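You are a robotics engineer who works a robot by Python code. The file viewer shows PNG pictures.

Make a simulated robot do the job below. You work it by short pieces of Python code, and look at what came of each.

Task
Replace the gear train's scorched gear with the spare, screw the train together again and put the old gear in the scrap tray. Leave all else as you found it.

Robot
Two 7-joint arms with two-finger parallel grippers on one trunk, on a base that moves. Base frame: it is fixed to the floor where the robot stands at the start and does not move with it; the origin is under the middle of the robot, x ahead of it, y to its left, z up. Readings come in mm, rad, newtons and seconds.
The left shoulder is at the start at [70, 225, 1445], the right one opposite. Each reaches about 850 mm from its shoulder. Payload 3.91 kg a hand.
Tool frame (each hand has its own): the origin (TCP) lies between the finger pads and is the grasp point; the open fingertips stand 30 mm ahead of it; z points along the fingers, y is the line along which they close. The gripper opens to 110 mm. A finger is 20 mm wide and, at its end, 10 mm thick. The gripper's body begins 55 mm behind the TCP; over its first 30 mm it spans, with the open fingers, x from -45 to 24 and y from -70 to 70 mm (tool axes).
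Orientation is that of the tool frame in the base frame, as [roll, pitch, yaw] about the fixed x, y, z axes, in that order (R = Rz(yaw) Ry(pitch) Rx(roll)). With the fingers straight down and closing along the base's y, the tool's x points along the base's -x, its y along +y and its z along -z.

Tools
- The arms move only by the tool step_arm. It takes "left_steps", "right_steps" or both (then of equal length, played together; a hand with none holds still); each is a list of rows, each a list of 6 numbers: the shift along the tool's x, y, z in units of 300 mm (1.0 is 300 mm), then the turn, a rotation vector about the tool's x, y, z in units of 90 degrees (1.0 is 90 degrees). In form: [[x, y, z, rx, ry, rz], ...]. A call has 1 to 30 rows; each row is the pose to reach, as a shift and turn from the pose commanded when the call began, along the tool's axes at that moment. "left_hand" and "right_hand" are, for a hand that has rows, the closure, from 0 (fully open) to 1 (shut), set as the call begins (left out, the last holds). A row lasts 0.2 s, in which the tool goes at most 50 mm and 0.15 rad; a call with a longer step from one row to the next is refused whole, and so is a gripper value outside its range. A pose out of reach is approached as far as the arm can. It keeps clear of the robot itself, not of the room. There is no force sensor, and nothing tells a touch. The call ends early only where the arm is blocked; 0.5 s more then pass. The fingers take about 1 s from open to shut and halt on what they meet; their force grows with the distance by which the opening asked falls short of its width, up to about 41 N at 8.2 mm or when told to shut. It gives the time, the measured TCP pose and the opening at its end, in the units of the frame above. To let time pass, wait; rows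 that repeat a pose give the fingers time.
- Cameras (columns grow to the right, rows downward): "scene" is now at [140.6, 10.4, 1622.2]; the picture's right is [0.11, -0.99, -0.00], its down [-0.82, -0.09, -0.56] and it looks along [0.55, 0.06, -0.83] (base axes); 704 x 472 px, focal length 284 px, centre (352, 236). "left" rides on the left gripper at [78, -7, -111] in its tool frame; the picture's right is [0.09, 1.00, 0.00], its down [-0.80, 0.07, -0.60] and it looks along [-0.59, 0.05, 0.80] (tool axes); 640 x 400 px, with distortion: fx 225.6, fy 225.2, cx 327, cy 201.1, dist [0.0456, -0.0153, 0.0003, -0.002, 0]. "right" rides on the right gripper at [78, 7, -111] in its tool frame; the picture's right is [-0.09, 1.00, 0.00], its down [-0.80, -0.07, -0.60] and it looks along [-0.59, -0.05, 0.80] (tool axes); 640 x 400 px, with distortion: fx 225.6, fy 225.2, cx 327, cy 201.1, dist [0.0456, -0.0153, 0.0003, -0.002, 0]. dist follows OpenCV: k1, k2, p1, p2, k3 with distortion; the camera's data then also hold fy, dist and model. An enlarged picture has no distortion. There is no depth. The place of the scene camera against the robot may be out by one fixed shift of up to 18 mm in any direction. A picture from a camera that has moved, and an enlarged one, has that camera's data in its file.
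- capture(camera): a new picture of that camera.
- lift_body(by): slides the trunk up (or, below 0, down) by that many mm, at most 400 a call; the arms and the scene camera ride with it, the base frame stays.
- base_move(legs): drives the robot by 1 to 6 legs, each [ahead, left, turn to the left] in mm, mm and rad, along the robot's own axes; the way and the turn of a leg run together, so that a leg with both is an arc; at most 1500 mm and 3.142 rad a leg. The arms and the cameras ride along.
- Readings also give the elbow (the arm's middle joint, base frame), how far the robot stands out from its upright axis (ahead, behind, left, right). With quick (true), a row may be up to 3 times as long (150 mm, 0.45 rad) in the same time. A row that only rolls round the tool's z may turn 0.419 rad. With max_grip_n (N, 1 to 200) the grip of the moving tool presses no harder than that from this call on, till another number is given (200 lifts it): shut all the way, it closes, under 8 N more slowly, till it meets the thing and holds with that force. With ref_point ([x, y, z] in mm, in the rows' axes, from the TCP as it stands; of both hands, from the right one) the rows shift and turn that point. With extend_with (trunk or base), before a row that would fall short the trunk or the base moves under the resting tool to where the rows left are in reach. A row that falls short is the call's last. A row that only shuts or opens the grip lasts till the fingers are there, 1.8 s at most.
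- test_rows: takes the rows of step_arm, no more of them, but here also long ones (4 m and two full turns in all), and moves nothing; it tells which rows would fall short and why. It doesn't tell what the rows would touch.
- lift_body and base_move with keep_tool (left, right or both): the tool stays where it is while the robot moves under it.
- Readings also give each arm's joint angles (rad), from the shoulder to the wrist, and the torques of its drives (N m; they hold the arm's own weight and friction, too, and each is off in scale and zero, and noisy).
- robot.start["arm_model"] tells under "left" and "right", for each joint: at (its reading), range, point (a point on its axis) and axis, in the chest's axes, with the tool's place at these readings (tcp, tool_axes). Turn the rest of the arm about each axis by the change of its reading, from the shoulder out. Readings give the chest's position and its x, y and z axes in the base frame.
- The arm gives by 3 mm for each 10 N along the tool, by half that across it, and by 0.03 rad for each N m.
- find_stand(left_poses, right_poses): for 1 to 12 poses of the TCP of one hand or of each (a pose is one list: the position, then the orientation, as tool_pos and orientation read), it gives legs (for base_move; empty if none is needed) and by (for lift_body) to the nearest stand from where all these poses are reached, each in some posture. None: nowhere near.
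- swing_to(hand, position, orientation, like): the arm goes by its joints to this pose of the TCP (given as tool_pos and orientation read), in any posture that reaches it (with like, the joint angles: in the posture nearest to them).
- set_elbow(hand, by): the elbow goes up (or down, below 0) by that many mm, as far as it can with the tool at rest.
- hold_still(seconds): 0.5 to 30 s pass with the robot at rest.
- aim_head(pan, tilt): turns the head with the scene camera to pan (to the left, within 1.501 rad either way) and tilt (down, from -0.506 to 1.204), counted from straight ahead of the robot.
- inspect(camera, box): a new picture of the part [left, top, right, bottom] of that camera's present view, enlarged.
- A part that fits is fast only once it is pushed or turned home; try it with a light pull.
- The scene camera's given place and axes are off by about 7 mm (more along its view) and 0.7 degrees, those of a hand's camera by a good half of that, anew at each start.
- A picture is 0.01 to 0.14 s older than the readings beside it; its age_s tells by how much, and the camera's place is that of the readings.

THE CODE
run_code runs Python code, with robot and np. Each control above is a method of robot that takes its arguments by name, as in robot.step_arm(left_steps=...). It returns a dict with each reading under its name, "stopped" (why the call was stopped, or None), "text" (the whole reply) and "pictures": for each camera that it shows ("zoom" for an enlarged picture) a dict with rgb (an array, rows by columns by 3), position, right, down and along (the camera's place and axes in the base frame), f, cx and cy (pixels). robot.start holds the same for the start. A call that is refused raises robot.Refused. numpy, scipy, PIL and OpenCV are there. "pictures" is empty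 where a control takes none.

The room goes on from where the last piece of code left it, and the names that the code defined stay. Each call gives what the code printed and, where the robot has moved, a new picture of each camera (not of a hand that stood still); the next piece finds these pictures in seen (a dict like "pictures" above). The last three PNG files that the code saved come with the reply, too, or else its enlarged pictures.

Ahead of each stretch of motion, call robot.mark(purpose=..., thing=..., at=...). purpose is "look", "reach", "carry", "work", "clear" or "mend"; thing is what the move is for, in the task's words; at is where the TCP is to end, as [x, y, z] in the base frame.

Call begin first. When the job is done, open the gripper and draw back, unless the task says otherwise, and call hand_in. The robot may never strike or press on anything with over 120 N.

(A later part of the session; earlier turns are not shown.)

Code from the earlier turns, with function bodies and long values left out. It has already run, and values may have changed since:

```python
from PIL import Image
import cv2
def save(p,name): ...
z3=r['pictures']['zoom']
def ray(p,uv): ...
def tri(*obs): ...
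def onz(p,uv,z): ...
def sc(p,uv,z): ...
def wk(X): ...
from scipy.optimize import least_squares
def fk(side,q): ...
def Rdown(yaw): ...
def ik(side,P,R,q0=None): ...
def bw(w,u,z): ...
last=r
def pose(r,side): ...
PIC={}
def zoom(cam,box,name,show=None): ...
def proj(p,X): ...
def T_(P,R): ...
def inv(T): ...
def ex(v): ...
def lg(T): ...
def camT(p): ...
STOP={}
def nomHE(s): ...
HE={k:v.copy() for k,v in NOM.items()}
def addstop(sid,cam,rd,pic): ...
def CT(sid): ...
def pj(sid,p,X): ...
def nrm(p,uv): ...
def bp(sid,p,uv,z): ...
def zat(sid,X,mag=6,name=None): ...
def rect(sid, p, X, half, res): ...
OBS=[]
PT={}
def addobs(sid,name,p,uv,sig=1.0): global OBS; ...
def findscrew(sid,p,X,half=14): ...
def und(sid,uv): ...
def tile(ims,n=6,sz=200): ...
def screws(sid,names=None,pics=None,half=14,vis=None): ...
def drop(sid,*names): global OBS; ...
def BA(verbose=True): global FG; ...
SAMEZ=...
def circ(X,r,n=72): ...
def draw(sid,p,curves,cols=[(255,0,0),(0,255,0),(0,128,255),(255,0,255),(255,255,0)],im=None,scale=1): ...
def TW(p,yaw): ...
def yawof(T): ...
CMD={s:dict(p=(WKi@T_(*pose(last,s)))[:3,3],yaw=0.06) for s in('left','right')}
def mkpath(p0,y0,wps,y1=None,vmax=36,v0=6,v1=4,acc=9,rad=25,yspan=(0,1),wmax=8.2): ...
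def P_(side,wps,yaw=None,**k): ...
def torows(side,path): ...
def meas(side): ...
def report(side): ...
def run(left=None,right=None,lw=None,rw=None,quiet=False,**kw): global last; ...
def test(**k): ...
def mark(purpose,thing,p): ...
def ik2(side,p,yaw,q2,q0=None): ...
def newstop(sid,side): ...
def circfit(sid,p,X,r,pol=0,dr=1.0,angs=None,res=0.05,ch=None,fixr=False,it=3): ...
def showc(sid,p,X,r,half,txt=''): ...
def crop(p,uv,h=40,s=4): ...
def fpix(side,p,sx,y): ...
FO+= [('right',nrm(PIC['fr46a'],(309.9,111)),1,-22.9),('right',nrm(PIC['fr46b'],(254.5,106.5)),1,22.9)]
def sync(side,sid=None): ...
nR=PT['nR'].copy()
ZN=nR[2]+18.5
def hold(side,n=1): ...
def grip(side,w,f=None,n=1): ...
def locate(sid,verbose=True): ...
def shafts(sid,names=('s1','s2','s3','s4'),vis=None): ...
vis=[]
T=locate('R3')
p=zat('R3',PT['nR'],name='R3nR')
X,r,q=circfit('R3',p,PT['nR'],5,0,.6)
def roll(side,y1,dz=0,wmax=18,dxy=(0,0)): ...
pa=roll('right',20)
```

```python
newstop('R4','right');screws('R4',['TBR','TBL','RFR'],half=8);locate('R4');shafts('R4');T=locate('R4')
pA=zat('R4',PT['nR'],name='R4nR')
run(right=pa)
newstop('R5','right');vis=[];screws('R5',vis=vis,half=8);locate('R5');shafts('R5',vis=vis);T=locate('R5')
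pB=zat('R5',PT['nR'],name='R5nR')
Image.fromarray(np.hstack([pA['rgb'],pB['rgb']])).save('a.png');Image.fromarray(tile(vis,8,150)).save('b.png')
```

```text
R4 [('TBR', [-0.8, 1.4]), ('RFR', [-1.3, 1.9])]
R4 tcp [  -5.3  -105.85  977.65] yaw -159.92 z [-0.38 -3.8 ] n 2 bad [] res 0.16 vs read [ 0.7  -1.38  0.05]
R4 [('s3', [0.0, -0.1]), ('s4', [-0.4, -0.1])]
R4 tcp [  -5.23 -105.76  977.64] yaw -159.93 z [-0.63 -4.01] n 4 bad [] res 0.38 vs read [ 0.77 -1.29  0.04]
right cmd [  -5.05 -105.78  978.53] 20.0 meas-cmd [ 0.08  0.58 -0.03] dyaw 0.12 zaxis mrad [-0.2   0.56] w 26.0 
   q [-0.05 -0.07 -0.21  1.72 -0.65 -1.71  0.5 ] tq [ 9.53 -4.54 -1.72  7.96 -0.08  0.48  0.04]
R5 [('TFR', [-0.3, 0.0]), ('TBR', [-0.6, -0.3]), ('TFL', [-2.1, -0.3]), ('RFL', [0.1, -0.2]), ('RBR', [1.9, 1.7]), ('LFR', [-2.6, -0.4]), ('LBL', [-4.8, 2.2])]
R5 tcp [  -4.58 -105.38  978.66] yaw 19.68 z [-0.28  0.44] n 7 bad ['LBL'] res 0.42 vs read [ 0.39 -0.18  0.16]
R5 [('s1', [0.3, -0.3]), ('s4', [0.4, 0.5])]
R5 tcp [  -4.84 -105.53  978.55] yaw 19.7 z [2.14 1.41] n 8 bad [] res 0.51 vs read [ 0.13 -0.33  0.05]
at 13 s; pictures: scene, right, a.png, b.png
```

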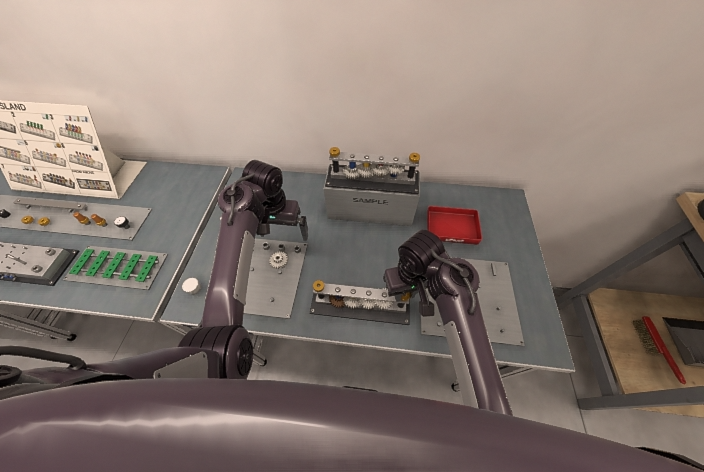

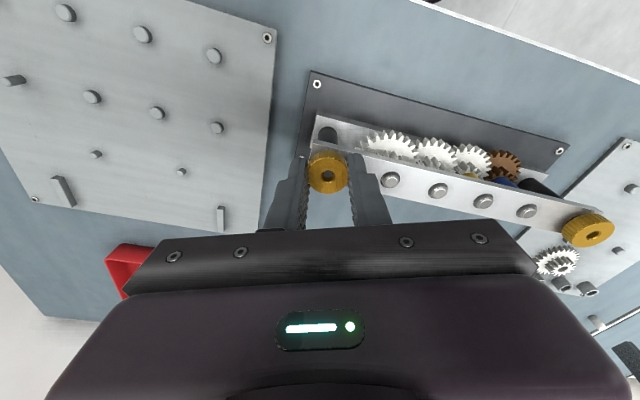

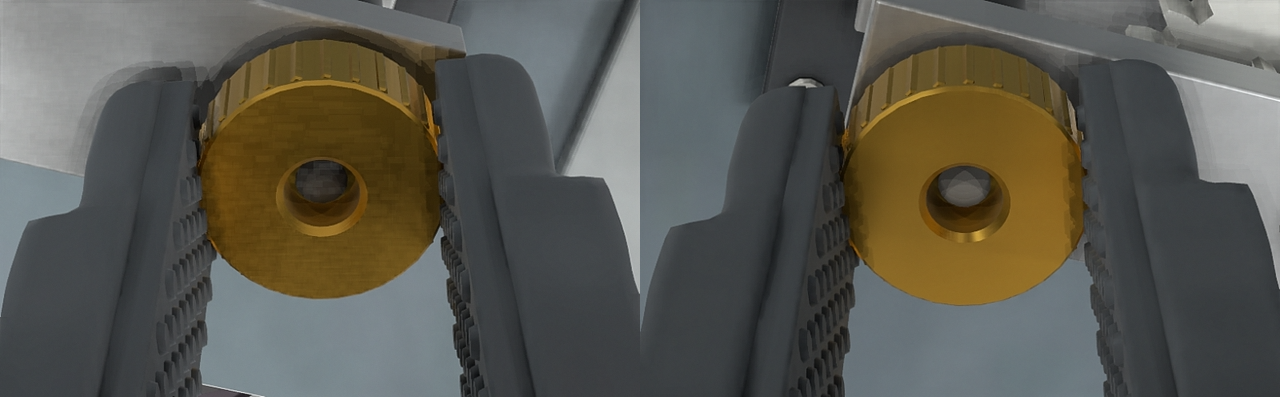

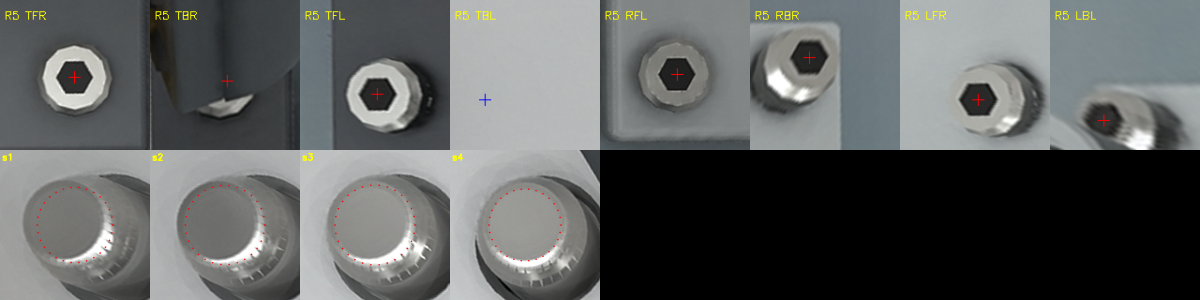

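```python
drop('R5','TBR','LBL','s1')
def flatfit(sid,p,X,r=3.8,srch=1.5):
    res=.05;half=r+srch+1.2;im,f=rect(sid,p,X,half,res);g=cv2.GaussianBlur(im.astype(np.float32).mean(2),(0,0),1.5)
    gm=np.hypot(cv2.Sobel(g,cv2.CV_32F,1,0),cv2.Sobel(g,cv2.CV_32F,0,1));gm=np.log1p(gm/4)
    n=int((r+.5)/res);yy,xx=np.mgrid[-n:n+1,-n:n+1]*res;rr=np.hypot(xx,yy)
    a=((rr>r-.12)&(rr<r+.15)).astype(np.float32);b=((rr>r-.7)&(rr<r-.3)).astype(np.float32);c=(rr<r-.7).astype(np.float32)
    s=cv2.matchTemplate(gm,(a/a.sum()-b/b.sum()-.5*c/c.sum()).astype(np.float32),cv2.TM_CCORR)
    r0,c0=np.unravel_index(s.argmax(),s.shape);return f(c0+n,r0+n),float(s.max())
def shafts(sid,names=('s1','s2','s3','s4'),vis=None,new=True):
    out=[]
    for k in names:
        f=STOP[sid]['full'];uv=pj(sid,f,PT[k])[0]
        if not(12<uv[0]<f['rgb'].shape[1]-12 and 8<uv[1]<225): continue
        p=zat(sid,PT[k],name=sid+k) if new else PIC[sid+k];X,q=flatfit(sid,p,PT[k])
        if vis is not None: vis.append(showc(sid,p,X,3.8,8,sid+k+f' {q:.1f}'))
        if q>.5: addobs(sid,k,p,pj(sid,p,X)[0],1.5);out.append((k,(X-PT[k])[:2].round(1).tolist()))
    print(sid,out)
vis=[]
for s_ in('R2','R3','R4','R5'): shafts(s_,vis=vis,new=False)
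Image.fromarray(tile(vis,8,150)).save('b.png')
BA()
for k in ('s1','s2','s3','s4','nL','nR'): print(k,PT[k])
for s in('R3','R4','R5'): print(s,STOP[s]['tool'][:3,3])
grip('right',37)
run(right=roll('right',-160,wmax=22),quiet=True)
grip('right',0)
pa=roll('right',20);pa+=[(pa[-1][0]+[0,0,2.5],20.),(pa[-1][0]+[0,0,5],20.)]
run(right=pa)
newstop('R6','right');screws('R6',['TFR','TFL','RFL','RBR','LFR'],half=8);locate('R6');shafts('R6');T=locate('R6')
pB=zat('R6',PT['nR'],name='R6nR')
Image.fromarray(np.hstack([PIC['R5nR']['rgb'],pB['rgb']])).save('a.png')
```

```text
R2 [('s1', [-0.0, 0.0]), ('s2', [-0.0, 0.0]), ('s3', [-0.0, 0.0]), ('s4', [-0.3, -0.1])]
R3 [('s1', [0.3, -0.2]), ('s2', [0.3, -0.1]), ('s3', [0.2, -0.0]), ('s4', [-0.1, -0.2])]
R4 [('s1', [0.2, -0.1]), ('s2', [0.2, -0.0]), ('s3', [0.1, -0.0]), ('s4', [-0.1, -0.1])]
R5 [('s1', [0.3, 0.6]), ('s2', [0.3, 0.5]), ('s3', [0.4, 0.4]), ('s4', [0.2, 0.3])]
rms 0.26 finger 0.49 [ 9.8  -1.08 30.23]
HE [-1.14 -0.99 -7.14] [-3.1  -1.97 -1.58] [0.1  2.76 1.07] [ 2.95  0.84 -1.07]
bad []
s1 [ -5.64  61.58 947.57]
s2 [ -5.48  22.09 947.57]
s3 [ -5.44 -17.44 947.58]
s4 [ -5.27 -57.03 947.6 ]
nL [ -5.83 109.8  959.73]
nR [  -5.05 -105.53  959.84]
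R3 [  -4.78 -105.12  977.97]
R4 [  -5.34 -105.42  977.71]
R5 [  -4.76 -105.43  978.24]
right cmd [  -5.05 -105.78  978.53] 20.0 meas-cmd [0.89 1.9  0.07] dyaw 0.29 zaxis mrad [ 0.21 -0.56] w 36.7 
   q [-0.05 -0.07 -0.21  1.72 -0.65 -1.71  0.5 ] tq [ 7.76 -3.6  -1.04  8.03  0.02 -0.11  0.06]
right cmd [  -5.05 -105.78  978.53] -160.0 meas-cmd [-0.94 -1.1  -1.43] dyaw -0.2 zaxis mrad [-1.14  0.22] w 25.7 
   q [ 0.04  0.1  -0.62  1.71  0.74 -1.72  2.68] tq [ 8.08 -4.68  0.31  7.35 -0.16 -0.5   0.01]
right cmd [  -5.05 -105.78  983.53] 20.0 meas-cmd [-0.44  0.94 -4.23] dyaw 0.18 zaxis mrad [1.67 1.25] w 25.7 
   q [-0.05 -0.08 -0.2   1.72 -0.68 -1.72  0.52] tq [10.06 -6.73 -2.28 11.02 -0.18 -0.17  0.  ]
R6 [('TFR', [-1.2, 0.5]), ('TFL', [-0.4, 1.1]), ('RFL', [-1.4, 0.4]), ('RBR', [-1.5, -1.0]), ('LFR', [-0.3, 1.3])]
R6 tcp [  -4.3  -105.24  978.73] yaw 20.35 z [2.04 1.5 ] n 5 bad [] res 0.1 vs read [ 1.18 -0.4  -0.57]
R6 [('s1', [0.0, 0.2]), ('s2', [-0.0, 0.1]), ('s3', [0.1, 0.0]), ('s4', [0.1, 0.1])]
R6 tcp [  -4.32 -105.28  978.69] yaw 20.35 z [2.22 1.63] n 9 bad [] res 0.14 vs read [ 1.17 -0.44 -0.61]
at 20 s; pictures: scene, b.png, a.png
```

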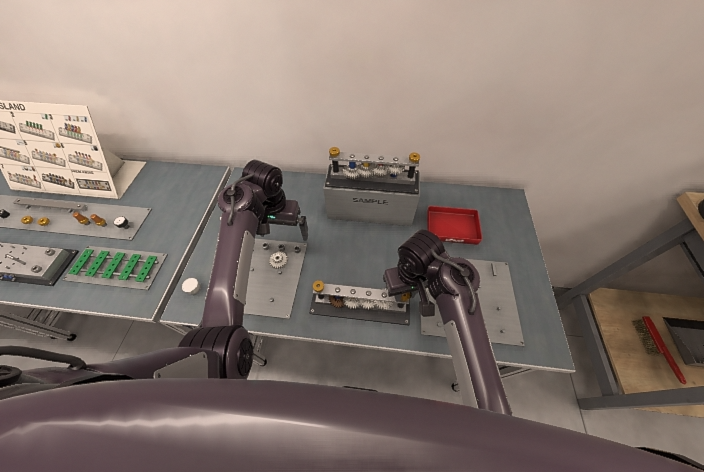

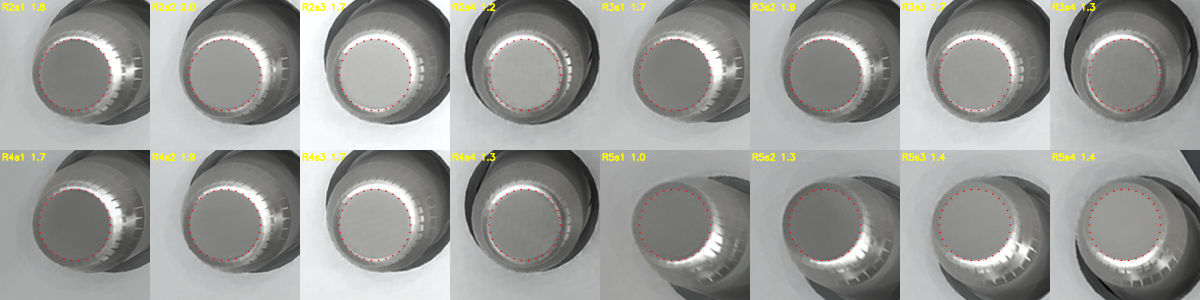

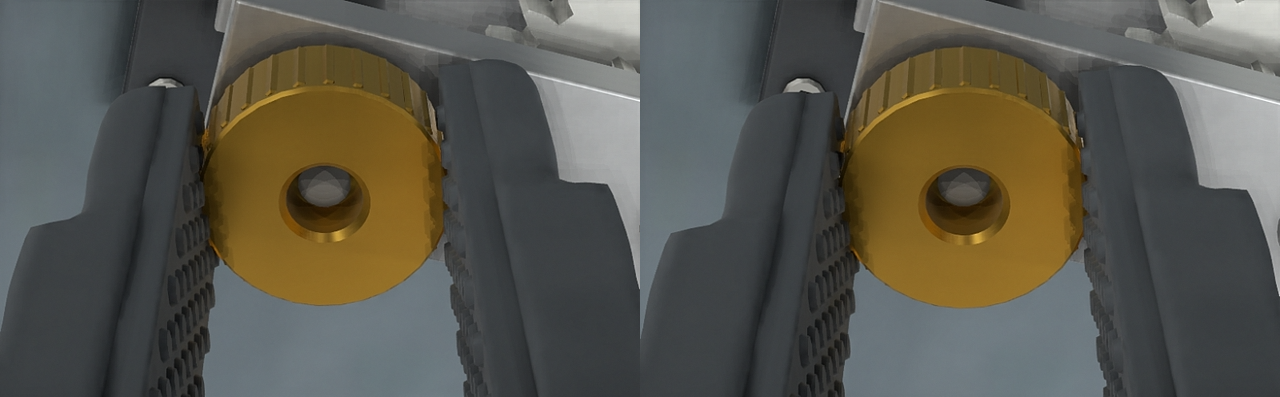

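```python
def onaxis(sid,p,uv,xy):
    C=CT(sid);d=C[:3,:3]@np.r_[nrm(p,uv),1];o=C[:3,3];t=(np.array(xy[:2])-o[:2])@d[:2]/(d[:2]@d[:2]);X=o+t*d
    return X[2],np.linalg.norm(X[:2]-xy[:2])
def nutz(sid,p,name='nR',z0=None):
    X0=PT[name].copy()
    if z0: X0[2]=z0
    C=CT(sid);a=np.degrees(np.arctan2(X0[1]-C[1,3],X0[0]-C[0,3]))
    best=None
    for dz in(-1,0,1):
        X,r,q=circfit(sid,p,X0+[0,0,dz],4.9,0,.5)
        if abs(r-4.9)<.2 and(best is None or q>best[2]): best=(X,r,q)
    if best is None: return None
    X,r,q=best;z,e=onaxis(sid,p,pj(sid,p,X)[0],PT[name]);return round(z,2),round(e,2),round(r,2),round(q,2)
for s_ in('R2','R3','R4','R5','R6'): print(s_,nutz(s_,PIC[s_+'nR'],z0=960+.6*max(0,int(s_[1])-4)))
print('stud',onaxis('R5',PIC['R5nR'],(324,186),PT['nR']),onaxis('R6',PIC['R6nR'],(323,187),PT['nR']))
```

```text
R2 (np.float64(959.94), np.float64(0.05), np.float64(4.88), 0.69)
R3 (np.float64(959.82), np.float64(0.16), np.float64(4.92), 0.7)
R4 (np.float64(959.52), np.float64(0.11), np.float64(5.08), 0.86)
R5 (np.float64(960.17), np.float64(0.06), np.float64(5.08), 0.93)
R6 (np.float64(960.66), np.float64(0.04), np.float64(5.08), 0.92)
stud (np.float64(956.3702005599365), np.float64(0.06090051308659828)) (np.float64(956.5832734820674), np.float64(0.027046527270823482))
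at 20 s; pictures: none, as the robot has not moved
```

```python
turned={'right':360}
def back(side,y1,z):
    p=CMD[side]['p'].copy();p[2]=z;y0=CMD[side]['yaw'];s=np.sign(y1-y0)
    first=[((CMD[side]['p']+p)/2,y0+s*4),(p,y0+s*12)]
    sv=dict(CMD[side]);CMD[side]=dict(p=p,yaw=y0+s*12);rest=roll(side,y1,wmax=22);CMD[side]=sv
    return first+rest[1:]
def unstroke(side,ya,yb,z,tug=3.5):
    run(**{side:hold(side),side[0]+'w':37},quiet=True)
    run(**{side:back(side,ya,z)},quiet=True)
    run(**{side:hold(side),side[0]+'w':0},quiet=True)
    pa=roll(side,yb,wmax=20)
    if tug: pa+=[(pa[-1][0]+[0,0,tug],float(yb))]
    run(**{side:pa});turned[side]+=yb-ya
k=7
for i in range(2):
    z=978.5+turned['right']/360*1.25
    unstroke('right',-172,24,z)
    if last['stopped']: break
    sid=f'R{k}';k+=1;newstop(sid,'right');screws(sid,['TFR','TFL','RFL','RBR','LFR'],half=8);locate(sid,False);shafts(sid);T=locate(sid)
    p=zat(sid,PT['nR'],name=sid+'nR');nz=nutz(sid,p,z0=T[2,3]-18);print(turned,'nut',nz,'lag',CMD['right']['p'][2]-T[2,3])
    if CMD['right']['p'][2]-T[2,3]<1.6: print('FREE');break
save(p,'a.png')
```

```text
right cmd [  -5.05 -105.78  983.25] 24.0 meas-cmd [ 0.61 -0.1  -3.75] dyaw 0.36 zaxis mrad [-3.89 -1.11] w 26.7 
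   q [-0.04 -0.1  -0.18  1.72 -0.72 -1.73  0.47] tq [11.64 -5.81 -1.37 10.66  0.03  0.31 -0.02]
R7 [('TFR', [0.2, -0.5]), ('TFL', [1.1, -1.0]), ('RFL', [-0.0, -0.4]), ('RBR', [-0.9, -1.6]), ('LFR', [1.4, -1.2])]
R7 [('s2', [0.0, 0.1]), ('s3', [0.2, 0.1]), ('s4', [0.1, 0.1])]
R7 tcp [  -4.73 -105.42  979.61] yaw 24.59 z [-3.43  0.28] n 8 bad [] res 0.14 vs read [-0.29  0.47  0.11]
{'right': 556} nut (np.float64(961.3), np.float64(0.03), np.float64(5.09), 0.95) lag 3.638621348950437
right cmd [  -5.05 -105.78  983.93] 24.0 meas-cmd [-0.31 -0.04 -2.73] dyaw 0.24 zaxis mrad [-0.35 -4.1 ] w 26.3 
   q [-0.05 -0.09 -0.2   1.73 -0.69 -1.73  0.45] tq [10.15 -5.12 -1.68  9.41  0.   -0.12  0.05]
R8 [('TFR', [-1.0, -0.7]), ('TFL', [-0.2, -0.9]), ('RFL', [-1.1, -0.7]), ('RBR', [-1.1, -2.6]), ('LFR', [-0.0, -1.1])]
R8 [('s1', [0.0, 0.2]), ('s2', [0.0, 0.1]), ('s3', [0.2, 0.1]), ('s4', [0.1, 0.1])]
R8 tcp [  -4.45 -105.23  980.83] yaw 24.44 z [ 0.12 -1.9 ] n 9 bad [] res 0.14 vs read [ 0.92  0.59 -0.37]
{'right': 752} nut (np.float64(962.04), np.float64(0.0), np.float64(5.07), 0.92) lag 3.0998420061799834
at 37 s; pictures: scene, right, a.png
```

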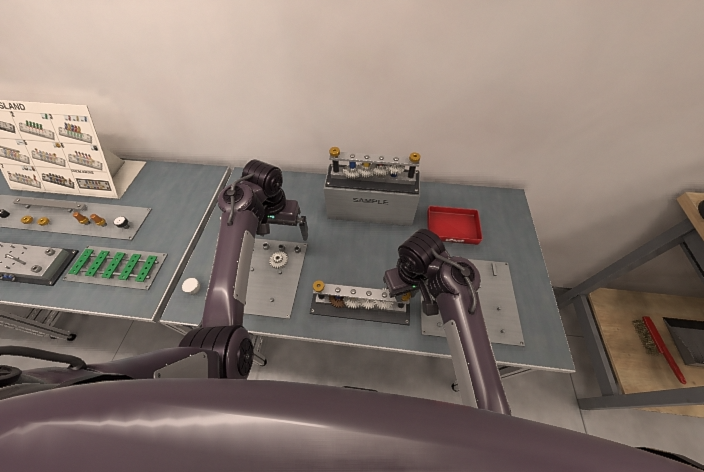

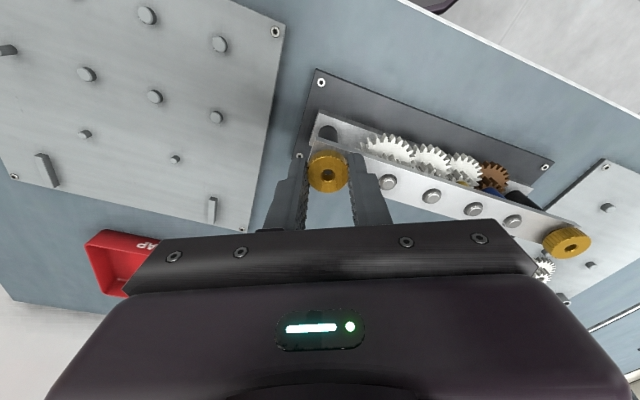

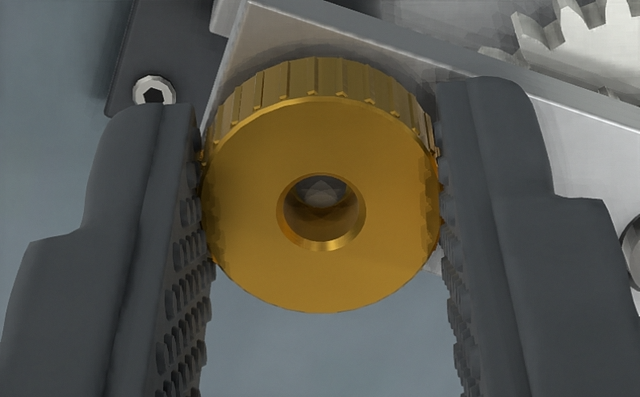

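```python
for i in range(3):
    z=978.5+turned['right']/360*1.25
    unstroke('right',-172,24,z)
    if last['stopped']: break
    sid=f'R{k}';k+=1;newstop(sid,'right');screws(sid,['TFR','TFL','RFL','RBR','LFR'],half=8);locate(sid,False);shafts(sid);T=locate(sid)
    p=zat(sid,PT['nR'],name=sid+'nR');nz=nutz(sid,p,z0=T[2,3]-18);print(turned,'nut',nz,'lag',CMD['right']['p'][2]-T[2,3])
    if CMD['right']['p'][2]-T[2,3]<1.8: print('FREE');break
save(p,'a.png')
```

```text
right cmd [  -5.05 -105.78  984.61] 24.0 meas-cmd [-0.85  0.96 -2.21] dyaw 0.07 zaxis mrad [-1.56  1.05] w 26.7 
   q [-0.05 -0.09 -0.19  1.73 -0.69 -1.73  0.45] tq [ 9.52 -5.5  -1.27  9.61 -0.16 -0.08 -0.06]
R9 [('TFR', [-1.0, 0.6]), ('TFL', [-0.7, 1.0]), ('RFL', [-1.1, 0.4]), ('RBR', [-0.2, -1.5]), ('LFR', [-0.7, 0.9])]
R9 [('s1', [0.0, 0.3]), ('s2', [0.0, 0.1]), ('s3', [0.1, 0.1]), ('s4', [0.1, 0.1])]
R9 tcp [  -4.84 -105.51  981.54] yaw 24.16 z [-1.25  2.87] n 9 bad [] res 0.18 vs read [ 1.06 -0.69 -0.86]
{'right': 948} nut (np.float64(962.7), np.float64(0.03), np.float64(5.07), 0.98) lag 3.0709204812270627
right cmd [  -5.05 -105.78  985.29] 24.0 meas-cmd [ 0.8   0.88 -3.49] dyaw 0.07 zaxis mrad [-1.15  0.13] w 26.6 
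   q [-0.05 -0.1  -0.19  1.73 -0.7  -1.73  0.46] tq [10.72 -5.49 -1.73 10.83  0.05 -0.02  0.03]
R10 [('TFR', [0.2, 0.4]), ('TFL', [1.2, 0.3]), ('RFL', [0.0, 0.4]), ('RBR', [-0.0, -1.6]), ('LFR', [1.3, -0.1])]
R10 [('s1', [0.1, 0.2]), ('s2', [0.1, 0.1]), ('s3', [0.2, 0.1]), ('s4', [0.2, 0.1])]
R10 tcp [  -4.46 -105.29  981.46] yaw 24.3 z [-1.5   1.83] n 9 bad [] res 0.21 vs read [-0.21 -0.39 -0.34]
{'right': 1144} nut (np.float64(963.49), np.float64(0.05), np.float64(5.1), 0.88) lag 3.829166055606379
right cmd [  -5.05 -105.78  985.97] 24.0 meas-cmd [-0.12  0.95 -2.87] dyaw 0.07 zaxis mrad [-7.04 -1.4 ] w 26.6 
   q [-0.04 -0.12 -0.16  1.72 -0.77 -1.75  0.5 ] tq [11.48 -6.   -1.49 11.03  0.11  0.14  0.  ]
R11 [('TFR', [-0.4, 0.5]), ('TFL', [0.0, 0.6]), ('RFL', [-0.5, 0.4]), ('RBR', [0.0, -1.2]), ('LFR', [0.1, 0.4])]
R11 [('s1', [0.1, 0.2]), ('s2', [0.1, 0.2]), ('s3', [0.2, 0.2]), ('s4', [0.2, 0.2])]
R11 tcp [  -4.84 -105.48  982.55] yaw 24.18 z [-6.34  0.47] n 9 bad [] res 0.14 vs read [ 0.33 -0.65 -0.55]
{'right': 1340} nut (np.float64(964.23), np.float64(0.06), np.float64(5.08), 0.85) lag 3.425220364013853
at 60 s; pictures: scene, a.png
```

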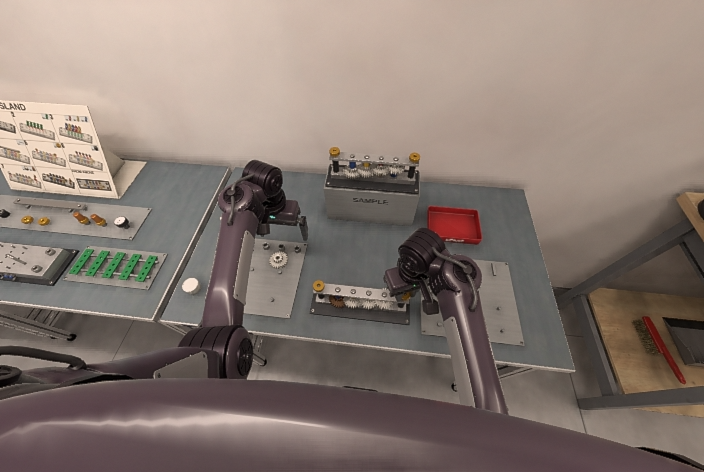

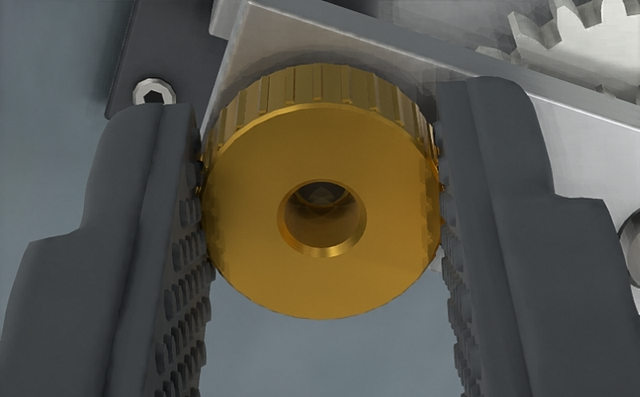

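```python
for i in range(4):
    z=978.8+turned['right']/360*1.25
    unstroke('right',-172,24,z)
    if last['stopped']: break
    sid=f'R{k}';k+=1;newstop(sid,'right');screws(sid,['TFR','TFL','RFL'],half=8);locate(sid,False);shafts(sid,('s3','s4'));T=locate(sid)
    p=zat(sid,PT['nR'],name=sid+'nR');nz=nutz(sid,p,z0=T[2,3]-18);print(turned,'nut',nz,'lag',CMD['right']['p'][2]-T[2,3])
    if CMD['right']['p'][2]-T[2,3]<2.0: print('FREE');break
save(p,'a.png')
```

```text
right cmd [  -5.05 -105.78  986.95] 24.0 meas-cmd [-0.24  1.61 -0.75] dyaw -0.16 zaxis mrad [-1.99 -0.44] w 26.6 
   q [-0.04 -0.13 -0.15  1.72 -0.81 -1.76  0.53] tq [ 9.   -5.11 -1.26  7.5  -0.11 -0.09 -0.05]
R12 [('TFR', [-1.0, 0.9]), ('TFL', [0.1, 1.0]), ('RFL', [-1.2, 0.9])]
R12 [('s3', [0.2, 0.2]), ('s4', [0.1, 0.2])]
R12 tcp [  -4.56 -104.93  986.11] yaw 24.07 z [-0.51 -0.26] n 5 bad [] res 0.2 vs read [ 0.73 -0.76 -0.09]
{'right': 1536} nut (np.float64(968.44), np.float64(0.41), np.float64(5.04), 0.9) lag 0.8472276443466171
FREE
at 68 s; pictures: scene, right, a.png
```

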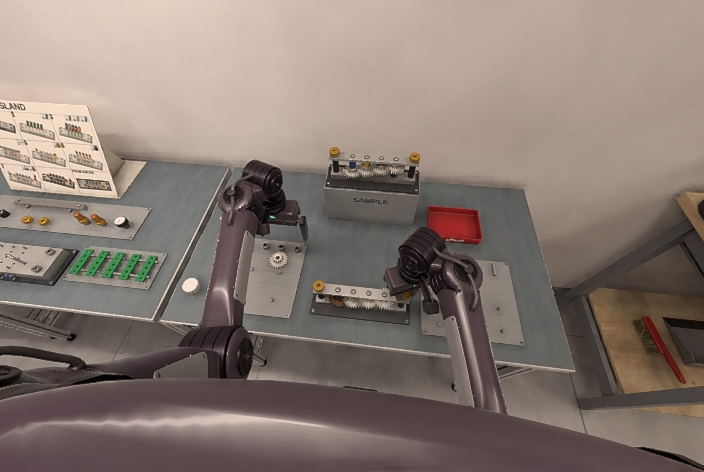

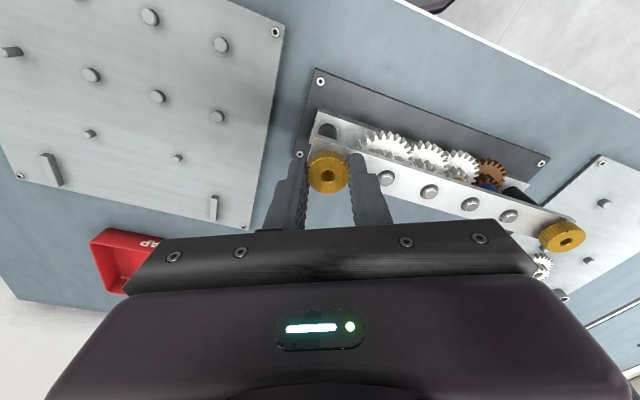

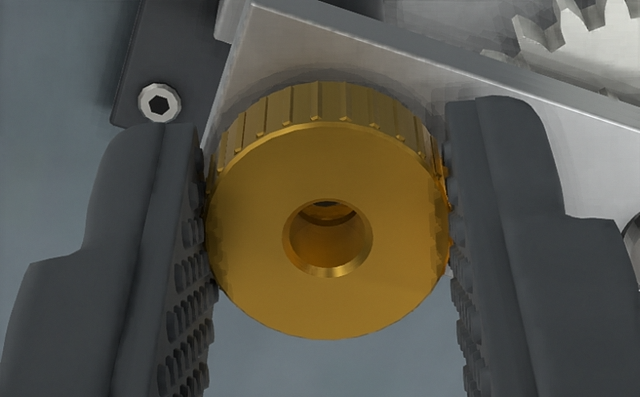

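```python
def scenestop(sid,names=None):
    pic=robot.capture(camera='scene')['pictures']['scene'];d=addstop(sid,'scene',None,pic)
    d['C']=d['camread']@inv(STOP['S1']['camread'])@STOP['S1']['C'];return d
def locscene(sid):
    d=STOP[sid];ob=[o for o in OBS if o[0]==sid];C0=d['camread']@inv(STOP['S1']['camread'])@STOP['S1']['C']
    def f(v):
        C=C0@ex(v);e=[]
        for _,n,xy,sg in ob:
            Y=(PT[n]-C[:3,3])@C[:3,:3];e.append((Y[:2]/Y[2]-xy)/sg*2)
        return np.r_[v/[1.5,1.5,1.5,.003,.003,.003],np.ravel(e)]
    s=least_squares(f,np.zeros(6),x_scale=[1,1,1,.005,.005,.005],loss='soft_l1');d['C']=C0@ex(s.x);print(sid,'res',np.abs(s.fun[6:]).round(1))
PEG=dict(p1=(-43,-209),p2=(-43,-261),p3=(-43,-313),p4=(17,-209),p5=(17,-261),p6=(17,-313),k1=(81,-249),k2=(81,-330))
vis=[]
for k_,v in PEG.items():
    PT[k_]=np.array([v[0],v[1],875.]);p=zat('R12',PT[k_],name='R12'+k_);vis.append(showc('R12',p,PT[k_],5,14,k_))
Image.fromarray(tile(vis,4,250)).save('a.png')
zoom('right',[150,130,290,235],'R12rail','b.png')
```

```text
at 68 s; pictures: a.png, b.png
```

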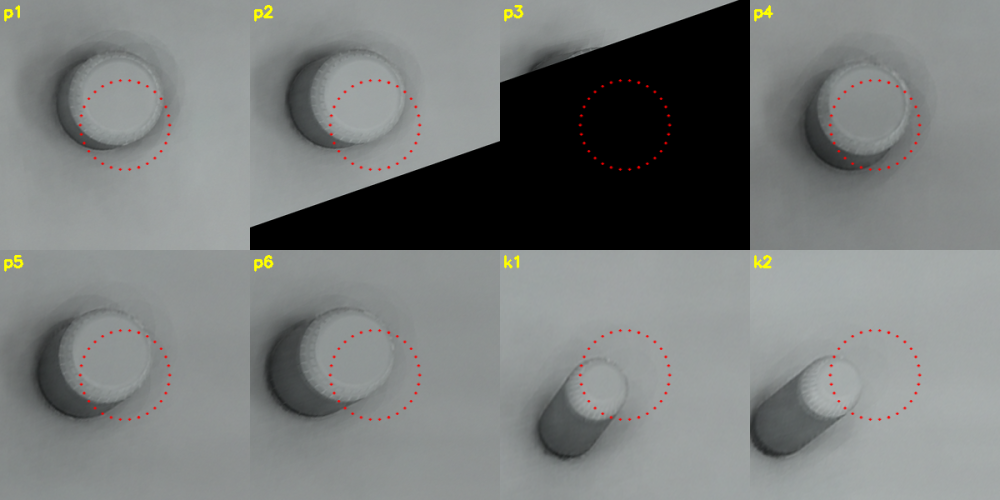

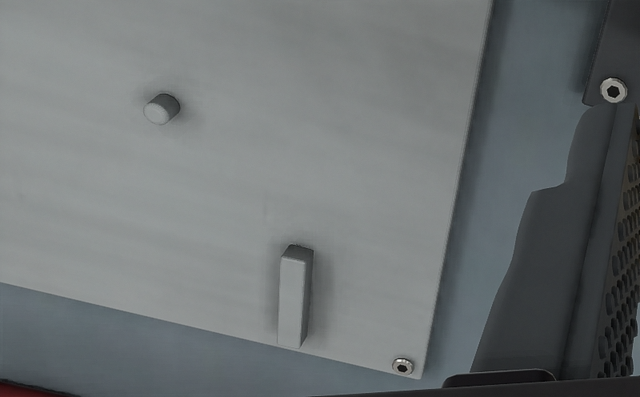

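```python
def pick(sid,k,c,r,half=14,sz=250,sig=2.5,X=None):
    X0=PT[k] if X is None else np.array(X,float);X=X0+np.array([-(r-sz/2),-(c-sz/2),0])*2*half/sz;p=PIC[sid+k];addobs(sid,k,p,pj(sid,p,X)[0],sig);return X
for k_,(c,r_) in dict(p1=(115,97),p2=(111,95),p4=(116,104),p5=(110,101),p6=(103,100),k1=(102,132),k2=(84,130)).items(): PT[k_]=pick('R12',k_,c,r_)
for k_,uv in zip(('p1','p2','p3','p4','p5','p6','k1','k2'),[(272,394),(334,384),(396,374),(245,335),(306,326),(366,317),(263,272),(353,259)]):
    if k_!='p3': addobs('S0',k_,z3,uv,1.5)
SAMEZ+=[(['p1','p2','p4','p5','p6'],.1),(['k1','k2'],.1)]
BA()
for k_ in PEG: print(k_,PT[k_])
nL=PT['nL'].copy();print(nL)
for ya in(-15,-22,-30): print(ya,robot.test_rows(left_steps=torows('left',[(np.array([nL[0],nL[1],998]),float(ya)),(np.array([nL[0],nL[1],978]),float(ya))]+[(np.array([nL[0],nL[1],983]),float(y)) for y in (0,40,80,120,160,170,175,180,185,190)]+[(np.array([nL[0],nL[1],983]),float(y)) for y in (120,60,0,ya)]))['text'])
```

```text
rms 0.26 finger 0.47 [ 9.79 -1.03 30.21]
HE [-1.13 -1.04 -6.99] [-3.29 -1.99 -1.35] [-0.07  2.72  1.25] [ 2.76  1.46 -1.48]
bad []
p1 [ -39.49 -209.5   870.04]
p2 [ -39.34 -262.17  870.04]
p3 [ -43. -313.  875.]
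p4 [  20.99 -209.65  870.04]
p5 [  21.24 -262.12  870.04]
p6 [  21.28 -314.47  870.04]
k1 [  80.35 -246.89  873.9 ]
k2 [  80.47 -326.34  873.9 ]
[ -5.87 110.09 959.74]
-15 left hand would fall short: row 1 (row 1: the arm would meet the robot's body; short by 95.0 mm and 0.157 rad; another posture of the arm reaches the last pose; with extend_with the robot looks for a place from which the rows are in reach)
-22 left hand would fall short: row 1, 2, 16 (row 1: the arm would meet the robot's body; short by 120.0 mm and 0.262 rad; another posture of the arm reaches the last pose; with extend_with the robot looks for a place from which the rows are in reach)
-30 left hand would fall short: row 1, 2, 3, 16 (row 1: the arm would meet the robot's body; short by 133.0 mm and 0.401 rad; another posture of the arm reaches the last pose; with extend_with the robot looks for a place from which the rows are in reach)
at 68 s; pictures: scene
```

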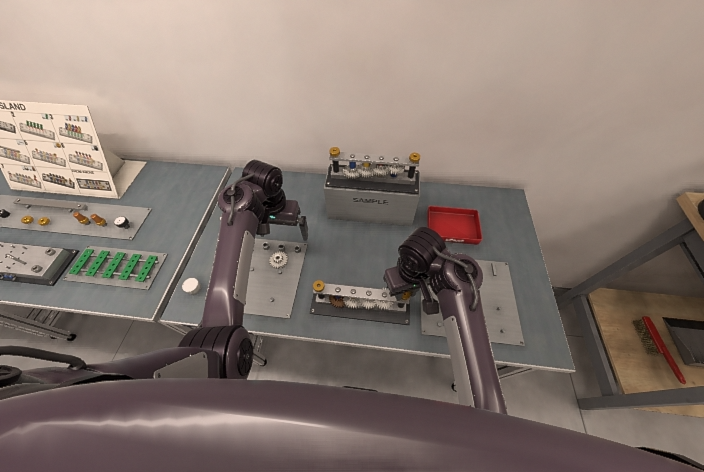

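```python
sync('right','R12');c=CMD['right']['p'];k1=PT['k1']
pr=P_('right',[[c[0],c[1],1012],[k1[0],k1[1],1000],[k1[0],k1[1],940]],10,rad=[14,45],yspan=(25,1))
for ya in(-8,-4,0):
    pl=P_('left',[[nL[0],nL[1],996]],ya,yspan=(.4,1))
    t=robot.test_rows(left_steps=torows('left',pl))['text'];print(ya,t)
    if t.startswith('every'): break
print(len(pl),len(pr));test(right=pr)
mark("carry","right thumb nut, to its peg (left hand reaches for the left nut)",[k1[0],k1[1],900])
pl=hold('left',3)+pl
run(left=pl,right=pr,lw=46)
```

```text
-8 every row is in reach
9 12
right hand would fall short: row 1, 2, 3, 4, 5, 6, 7, 8, 9 (row 1: the arm would meet the robot's body; short by 10.0 mm and 0.0 rad; another posture of the arm reaches the last pose; with extend_with the robot looks for a place from which the rows are in reach)
left cmd [ -5.87 110.09 996.  ] -8.0 meas-cmd [128.41 119.59   5.6 ] dyaw 8.06 zaxis mrad [-5.  -1.6] w 46.4 
   q [ 0.32 -0.02  0.19  1.39 -0.51 -1.72  0.34] tq [13.57  0.84 -0.72  8.2   0.03  0.14  0.03]
right cmd [  80.35 -246.89  940.  ] 10.0 meas-cmd [-85.54 142.69  46.2 ] dyaw 13.78 zaxis mrad [-2.1  -2.67] w 26.6 
   q [-0.04 -0.13 -0.15  1.72 -0.81 -1.76  0.53] tq [ 8.59 -4.53 -1.66  7.8  -0.06  0.03  0.01]
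at 69 s; pictures: scene, left
```

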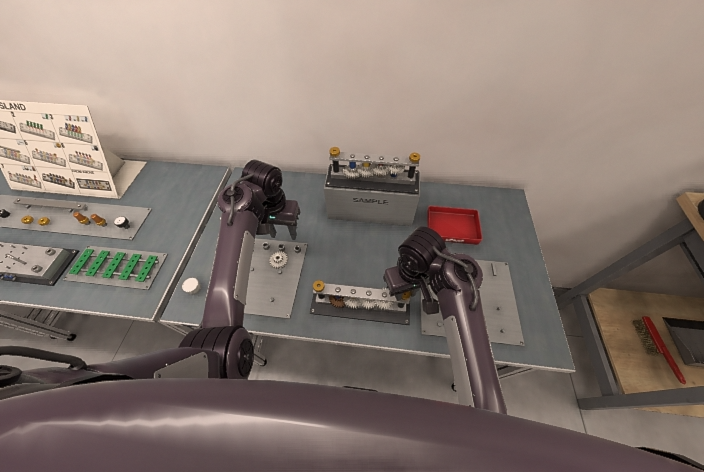

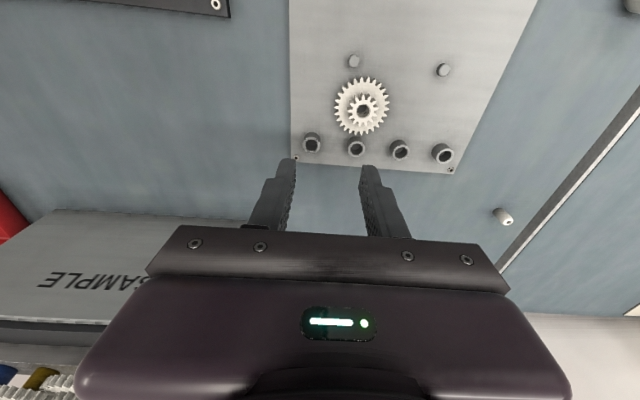

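```python
print(last['text'][:1500])
_run=run
def run(left=None,right=None,lw=None,rw=None,quiet=False,**kw):
    n=max(len(left or []),len(right or []));a={}
    for s,p in(('left',left),('right',right)):
        if p and(len(p)>1 or np.any(p[0][0]!=CMD[s]['p'])): a[s+'_steps']=torows(s,p+[p[-1]]*(n-len(p)))
    if a:
        t=robot.test_rows(**a)['text']
        if not t.startswith('every'): raise RuntimeError(t)
    return _run(left,right,lw,rw,quiet,**kw)
CMD['right']['yaw']=24.;CMD['left']['yaw']=0.06
newstop('R13','right');screws('R13',['TFR','TFL','RFL','RBL','RBR'],half=8);locate('R13',False);shafts('R13',('s3','s4'));locate('R13')
newstop('L2','left');screws('L2',['TBL','LBL'],half=8);locate('L2')
# spare and gear pegs from the left hand while it is here
PT['sp']=np.array([98,262,886.]);PT['g1']=np.array([58,248,870.]);PT['g2']=np.array([58,330,870.])
vis=[]
for k_ in('sp','g1','g2'):
    p=zat('L2',PT[k_],5 if k_=='sp' else 6,name='L2'+k_);vis.append(showc('L2',p,PT[k_],5,36 if k_=='sp' else 14,k_))
zoom('left',[240,140,346,206],'fl46a');zoom('left',[320,145,426,211],'fl46b')
for key,y in(('fleft180',-55),('fleft380',55),('fl46a',-23.1),('fl46b',23.1)):
    uv=fpix('left',PIC[key],1,y);print(key,uv);vis.append(crop(PIC[key],uv,30,5))
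Image.fromarray(tile(vis,4,300)).save('a.png')
```

```text
t: 69.5
left_tool_pos: [726.2, 225.7, 1001.6]
left_orientation: [-3.14, -0.005, -2.849]
left_grip_width: 46.4
left_joint angles: [0.316, -0.016, 0.187, 1.389, -0.511, -1.717, 0.335]
left_joint torques: [13.57, 0.84, -0.72, 8.2, 0.03, 0.14, 0.03]
left_elbow: [395.5, 97.4, 1166.0]
right_tool_pos: [699.8, -130.8, 986.2]
right_orientation: [-3.14, -0.003, -2.435]
right_grip_width: 26.6
right_joint angles: [-0.04, -0.127, -0.15, 1.723, -0.805, -1.758, 0.527]
right_joint torques: [8.59, -4.53, -1.66, 7.8, -0.06, 0.03, 0.01]
right_elbow: [409.8, -321.6, 1145.3]
right hand out of reach, approached as far as the arm can: row 1 (row 1: the arm would meet the robot's body; short by 9.0 mm and 0.0 rad)
left joints allow a turn about the tool's z of: [0.0, -4.189]
right joints allow a turn about the tool's z of: [3.84, 0.0]
trunk travel left (down, up): [-940.0, 0.0]
robot x, y, heading: [287.8, -168.8, 0.299]
stands out: [584.0, 265.0, 322.0, 286.0]
chest position: [290.7, -165.7, 1445.5]
chest axes: [[0.9575, 0.2883, -0.0033], [-0.2883, 0.9575, -0.0004], [0.0031, 0.0013, 1.0]]
head pan, tilt: [0.115, 0.976]
R13 [('TFR', [-0.4, 0.3]), ('TFL', [-0.1, -0.7]), ('RFL', [-0.3, 0.5]), ('RBL', [-1.1, 0.3]), ('RBR', [-1.1, 0.7])]
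R13 [('s3', [0.0, 0.0]), ('s4', [-0.0, 0.1])]
R13 tcp [  -5.   -104.61  986.91] yaw 23.86 z [-1.86 -1.79] n 7 bad [] res 0.08 vs read [ 0.19 -0.41  0.71]
L2 [('TBL', [-0.4, 0.8]), ('LBL', [0.1, 1.7])]
L2 tcp [ 122.86  229.04 1001.03] yaw 0.05 z [-4.53 -4.1 ] n 2 bad [] res 0.16 vs read [ 0.32 -0.64 -0.57]
fleft180 [412.38  92.11]
fleft380 [163.61 198.52]
fl46a [332.44 115.12]
fl46b [259.09 117.9 ]
at 69 s; pictures: a.png
```

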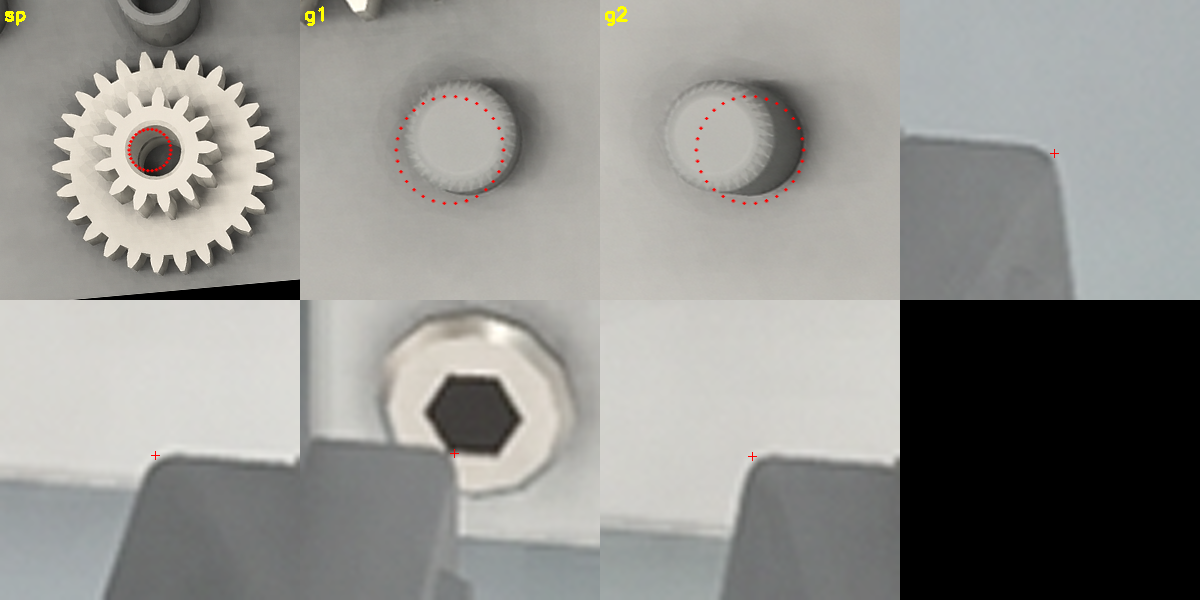

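```python
FO+=[('left',nrm(PIC['fl46a'],(332.2,114.5)),1,-23.1),('left',nrm(PIC['fl46b'],(259.5,117.3)),1,23.1)]
PT['g1']=pick('L2','g1',158,136,14,300);PT['g2']=pick('L2','g2',119,136,14,300)
sync('right','R13');sync('left','L2');c=CMD['right']['p']
pr=P_('right',[[c[0],c[1],1012],[k1[0],k1[1],1000],[k1[0],k1[1],940]],0,rad=[14,45],yspan=(0,40))
pl=P_('left',[[nL[0],nL[1],996]],-8,yspan=(.4,1))
print(len(pl),len(pr))
run(left=hold('left',len(pr)-len(pl))+pl,right=pr,lw=46)
```

```text
9 12
left cmd [ -5.87 110.09 996.  ] -8.0 meas-cmd [ 0.48 -1.97 -1.2 ] dyaw 0.1 zaxis mrad [-3.19 -1.17] w 46.4 
   q [-0.1  -0.09 -0.1   1.82 -0.54 -1.76  0.48] tq [ 6.88 -2.4  -0.6   8.4  -0.05  0.02 -0.05]
right cmd [  80.35 -246.89  940.  ] 0.0 meas-cmd [-1.24  0.16  1.1 ] dyaw 0.12 zaxis mrad [-2.    0.59] w 26.6 
   q [ 0.17  0.02  0.1   1.4  -0.6  -1.57  0.5 ] tq [11.35 -0.26 -0.15  8.09 -0.01 -0.19  0.05]
at 73 s; pictures: scene, right, left
```

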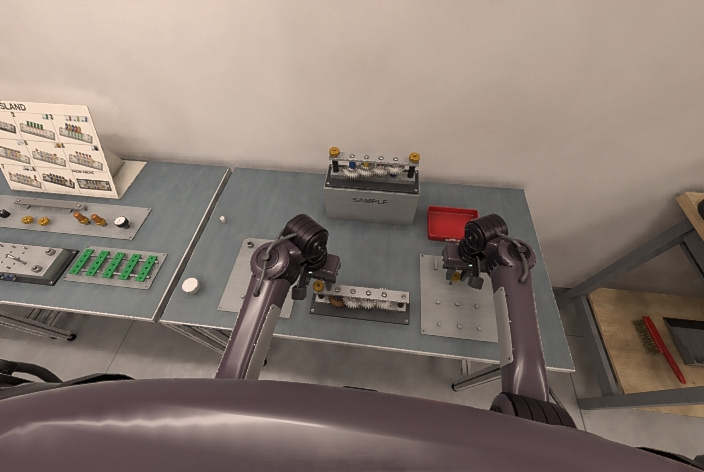

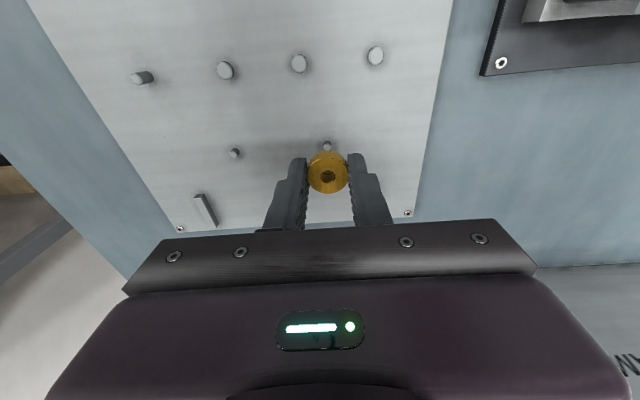

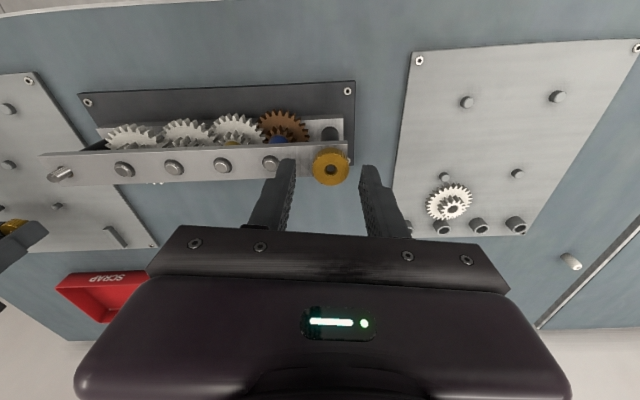

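```python
newstop('R14','right');vis=[];screws('R14',['TBR','RBL','RBR'],half=8);locate('R14')
newstop('L3','left');screws('L3',['TFR','TFL','RFL','RBL','LFR','LFL','LBL'],half=8,vis=vis);locate('L3',False);shafts('L3',vis=vis);locate('L3')
Image.fromarray(tile(vis,8,130)).save('b.png');vis=[]
for k_ in('p4','p5','p6','k1','k2'):
    p=zat('R14',PT[k_],name='R14'+k_);vis.append(showc('R14',p,PT[k_],4 if k_[0]=='p' else 2.5,10,k_))
PT['g3']=np.array([-25,249,870.]);PT['g4']=np.array([-25,332,870.])
for k_ in('g1','g2','g3','g4'):
    p=zat('L3',PT[k_],name='L3'+k_);vis.append(showc('L3',p,PT[k_],4,10,k_))
p=zat('L3',PT['nL'],name='L3nL');X,r,q=circfit('L3',p,PT['nL'],5,0,.7);print(X,r,q);vis.append(showc('L3',p,X,[r,13.5],17,'nL'));addobs('L3','nL',p,pj('L3',p,X)[0],1.5)
Image.fromarray(tile(vis,5,240)).save('a.png')
zoom('left',[25,135,131,201],'L3stud','c.png')
```

```text
R14 [('TBR', [-1.2, -0.1]), ('RBL', [-0.8, 0.1]), ('RBR', [-0.6, -1.3])]
R14 tcp [  80.44 -246.59  940.54] yaw 0.14 z [-2.7   2.37] n 3 bad [] res 0.14 vs read [ 1.33  0.14 -0.56]
L3 [('TFR', [0.0, -0.6]), ('TFL', [0.3, -0.0]), ('RFL', [-0.0, -0.8]), ('LFR', [0.4, -0.1]), ('LBL', [0.3, 0.2])]
L3 [('s1', [-0.2, -0.4]), ('s2', [-0.2, -0.2]), ('s3', [-0.2, -0.1]), ('s4', [-0.1, 0.1])]
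L3 tcp [ -5.39 108.31 994.4 ] yaw -7.87 z [-3.86 -0.85] n 9 bad [] res 0.48 vs read [ 0.   0.2 -0.4]
[ -5.94 110.27 959.74] 5.044101106962929 1.0
at 73 s; pictures: b.png, a.png, c.png
```

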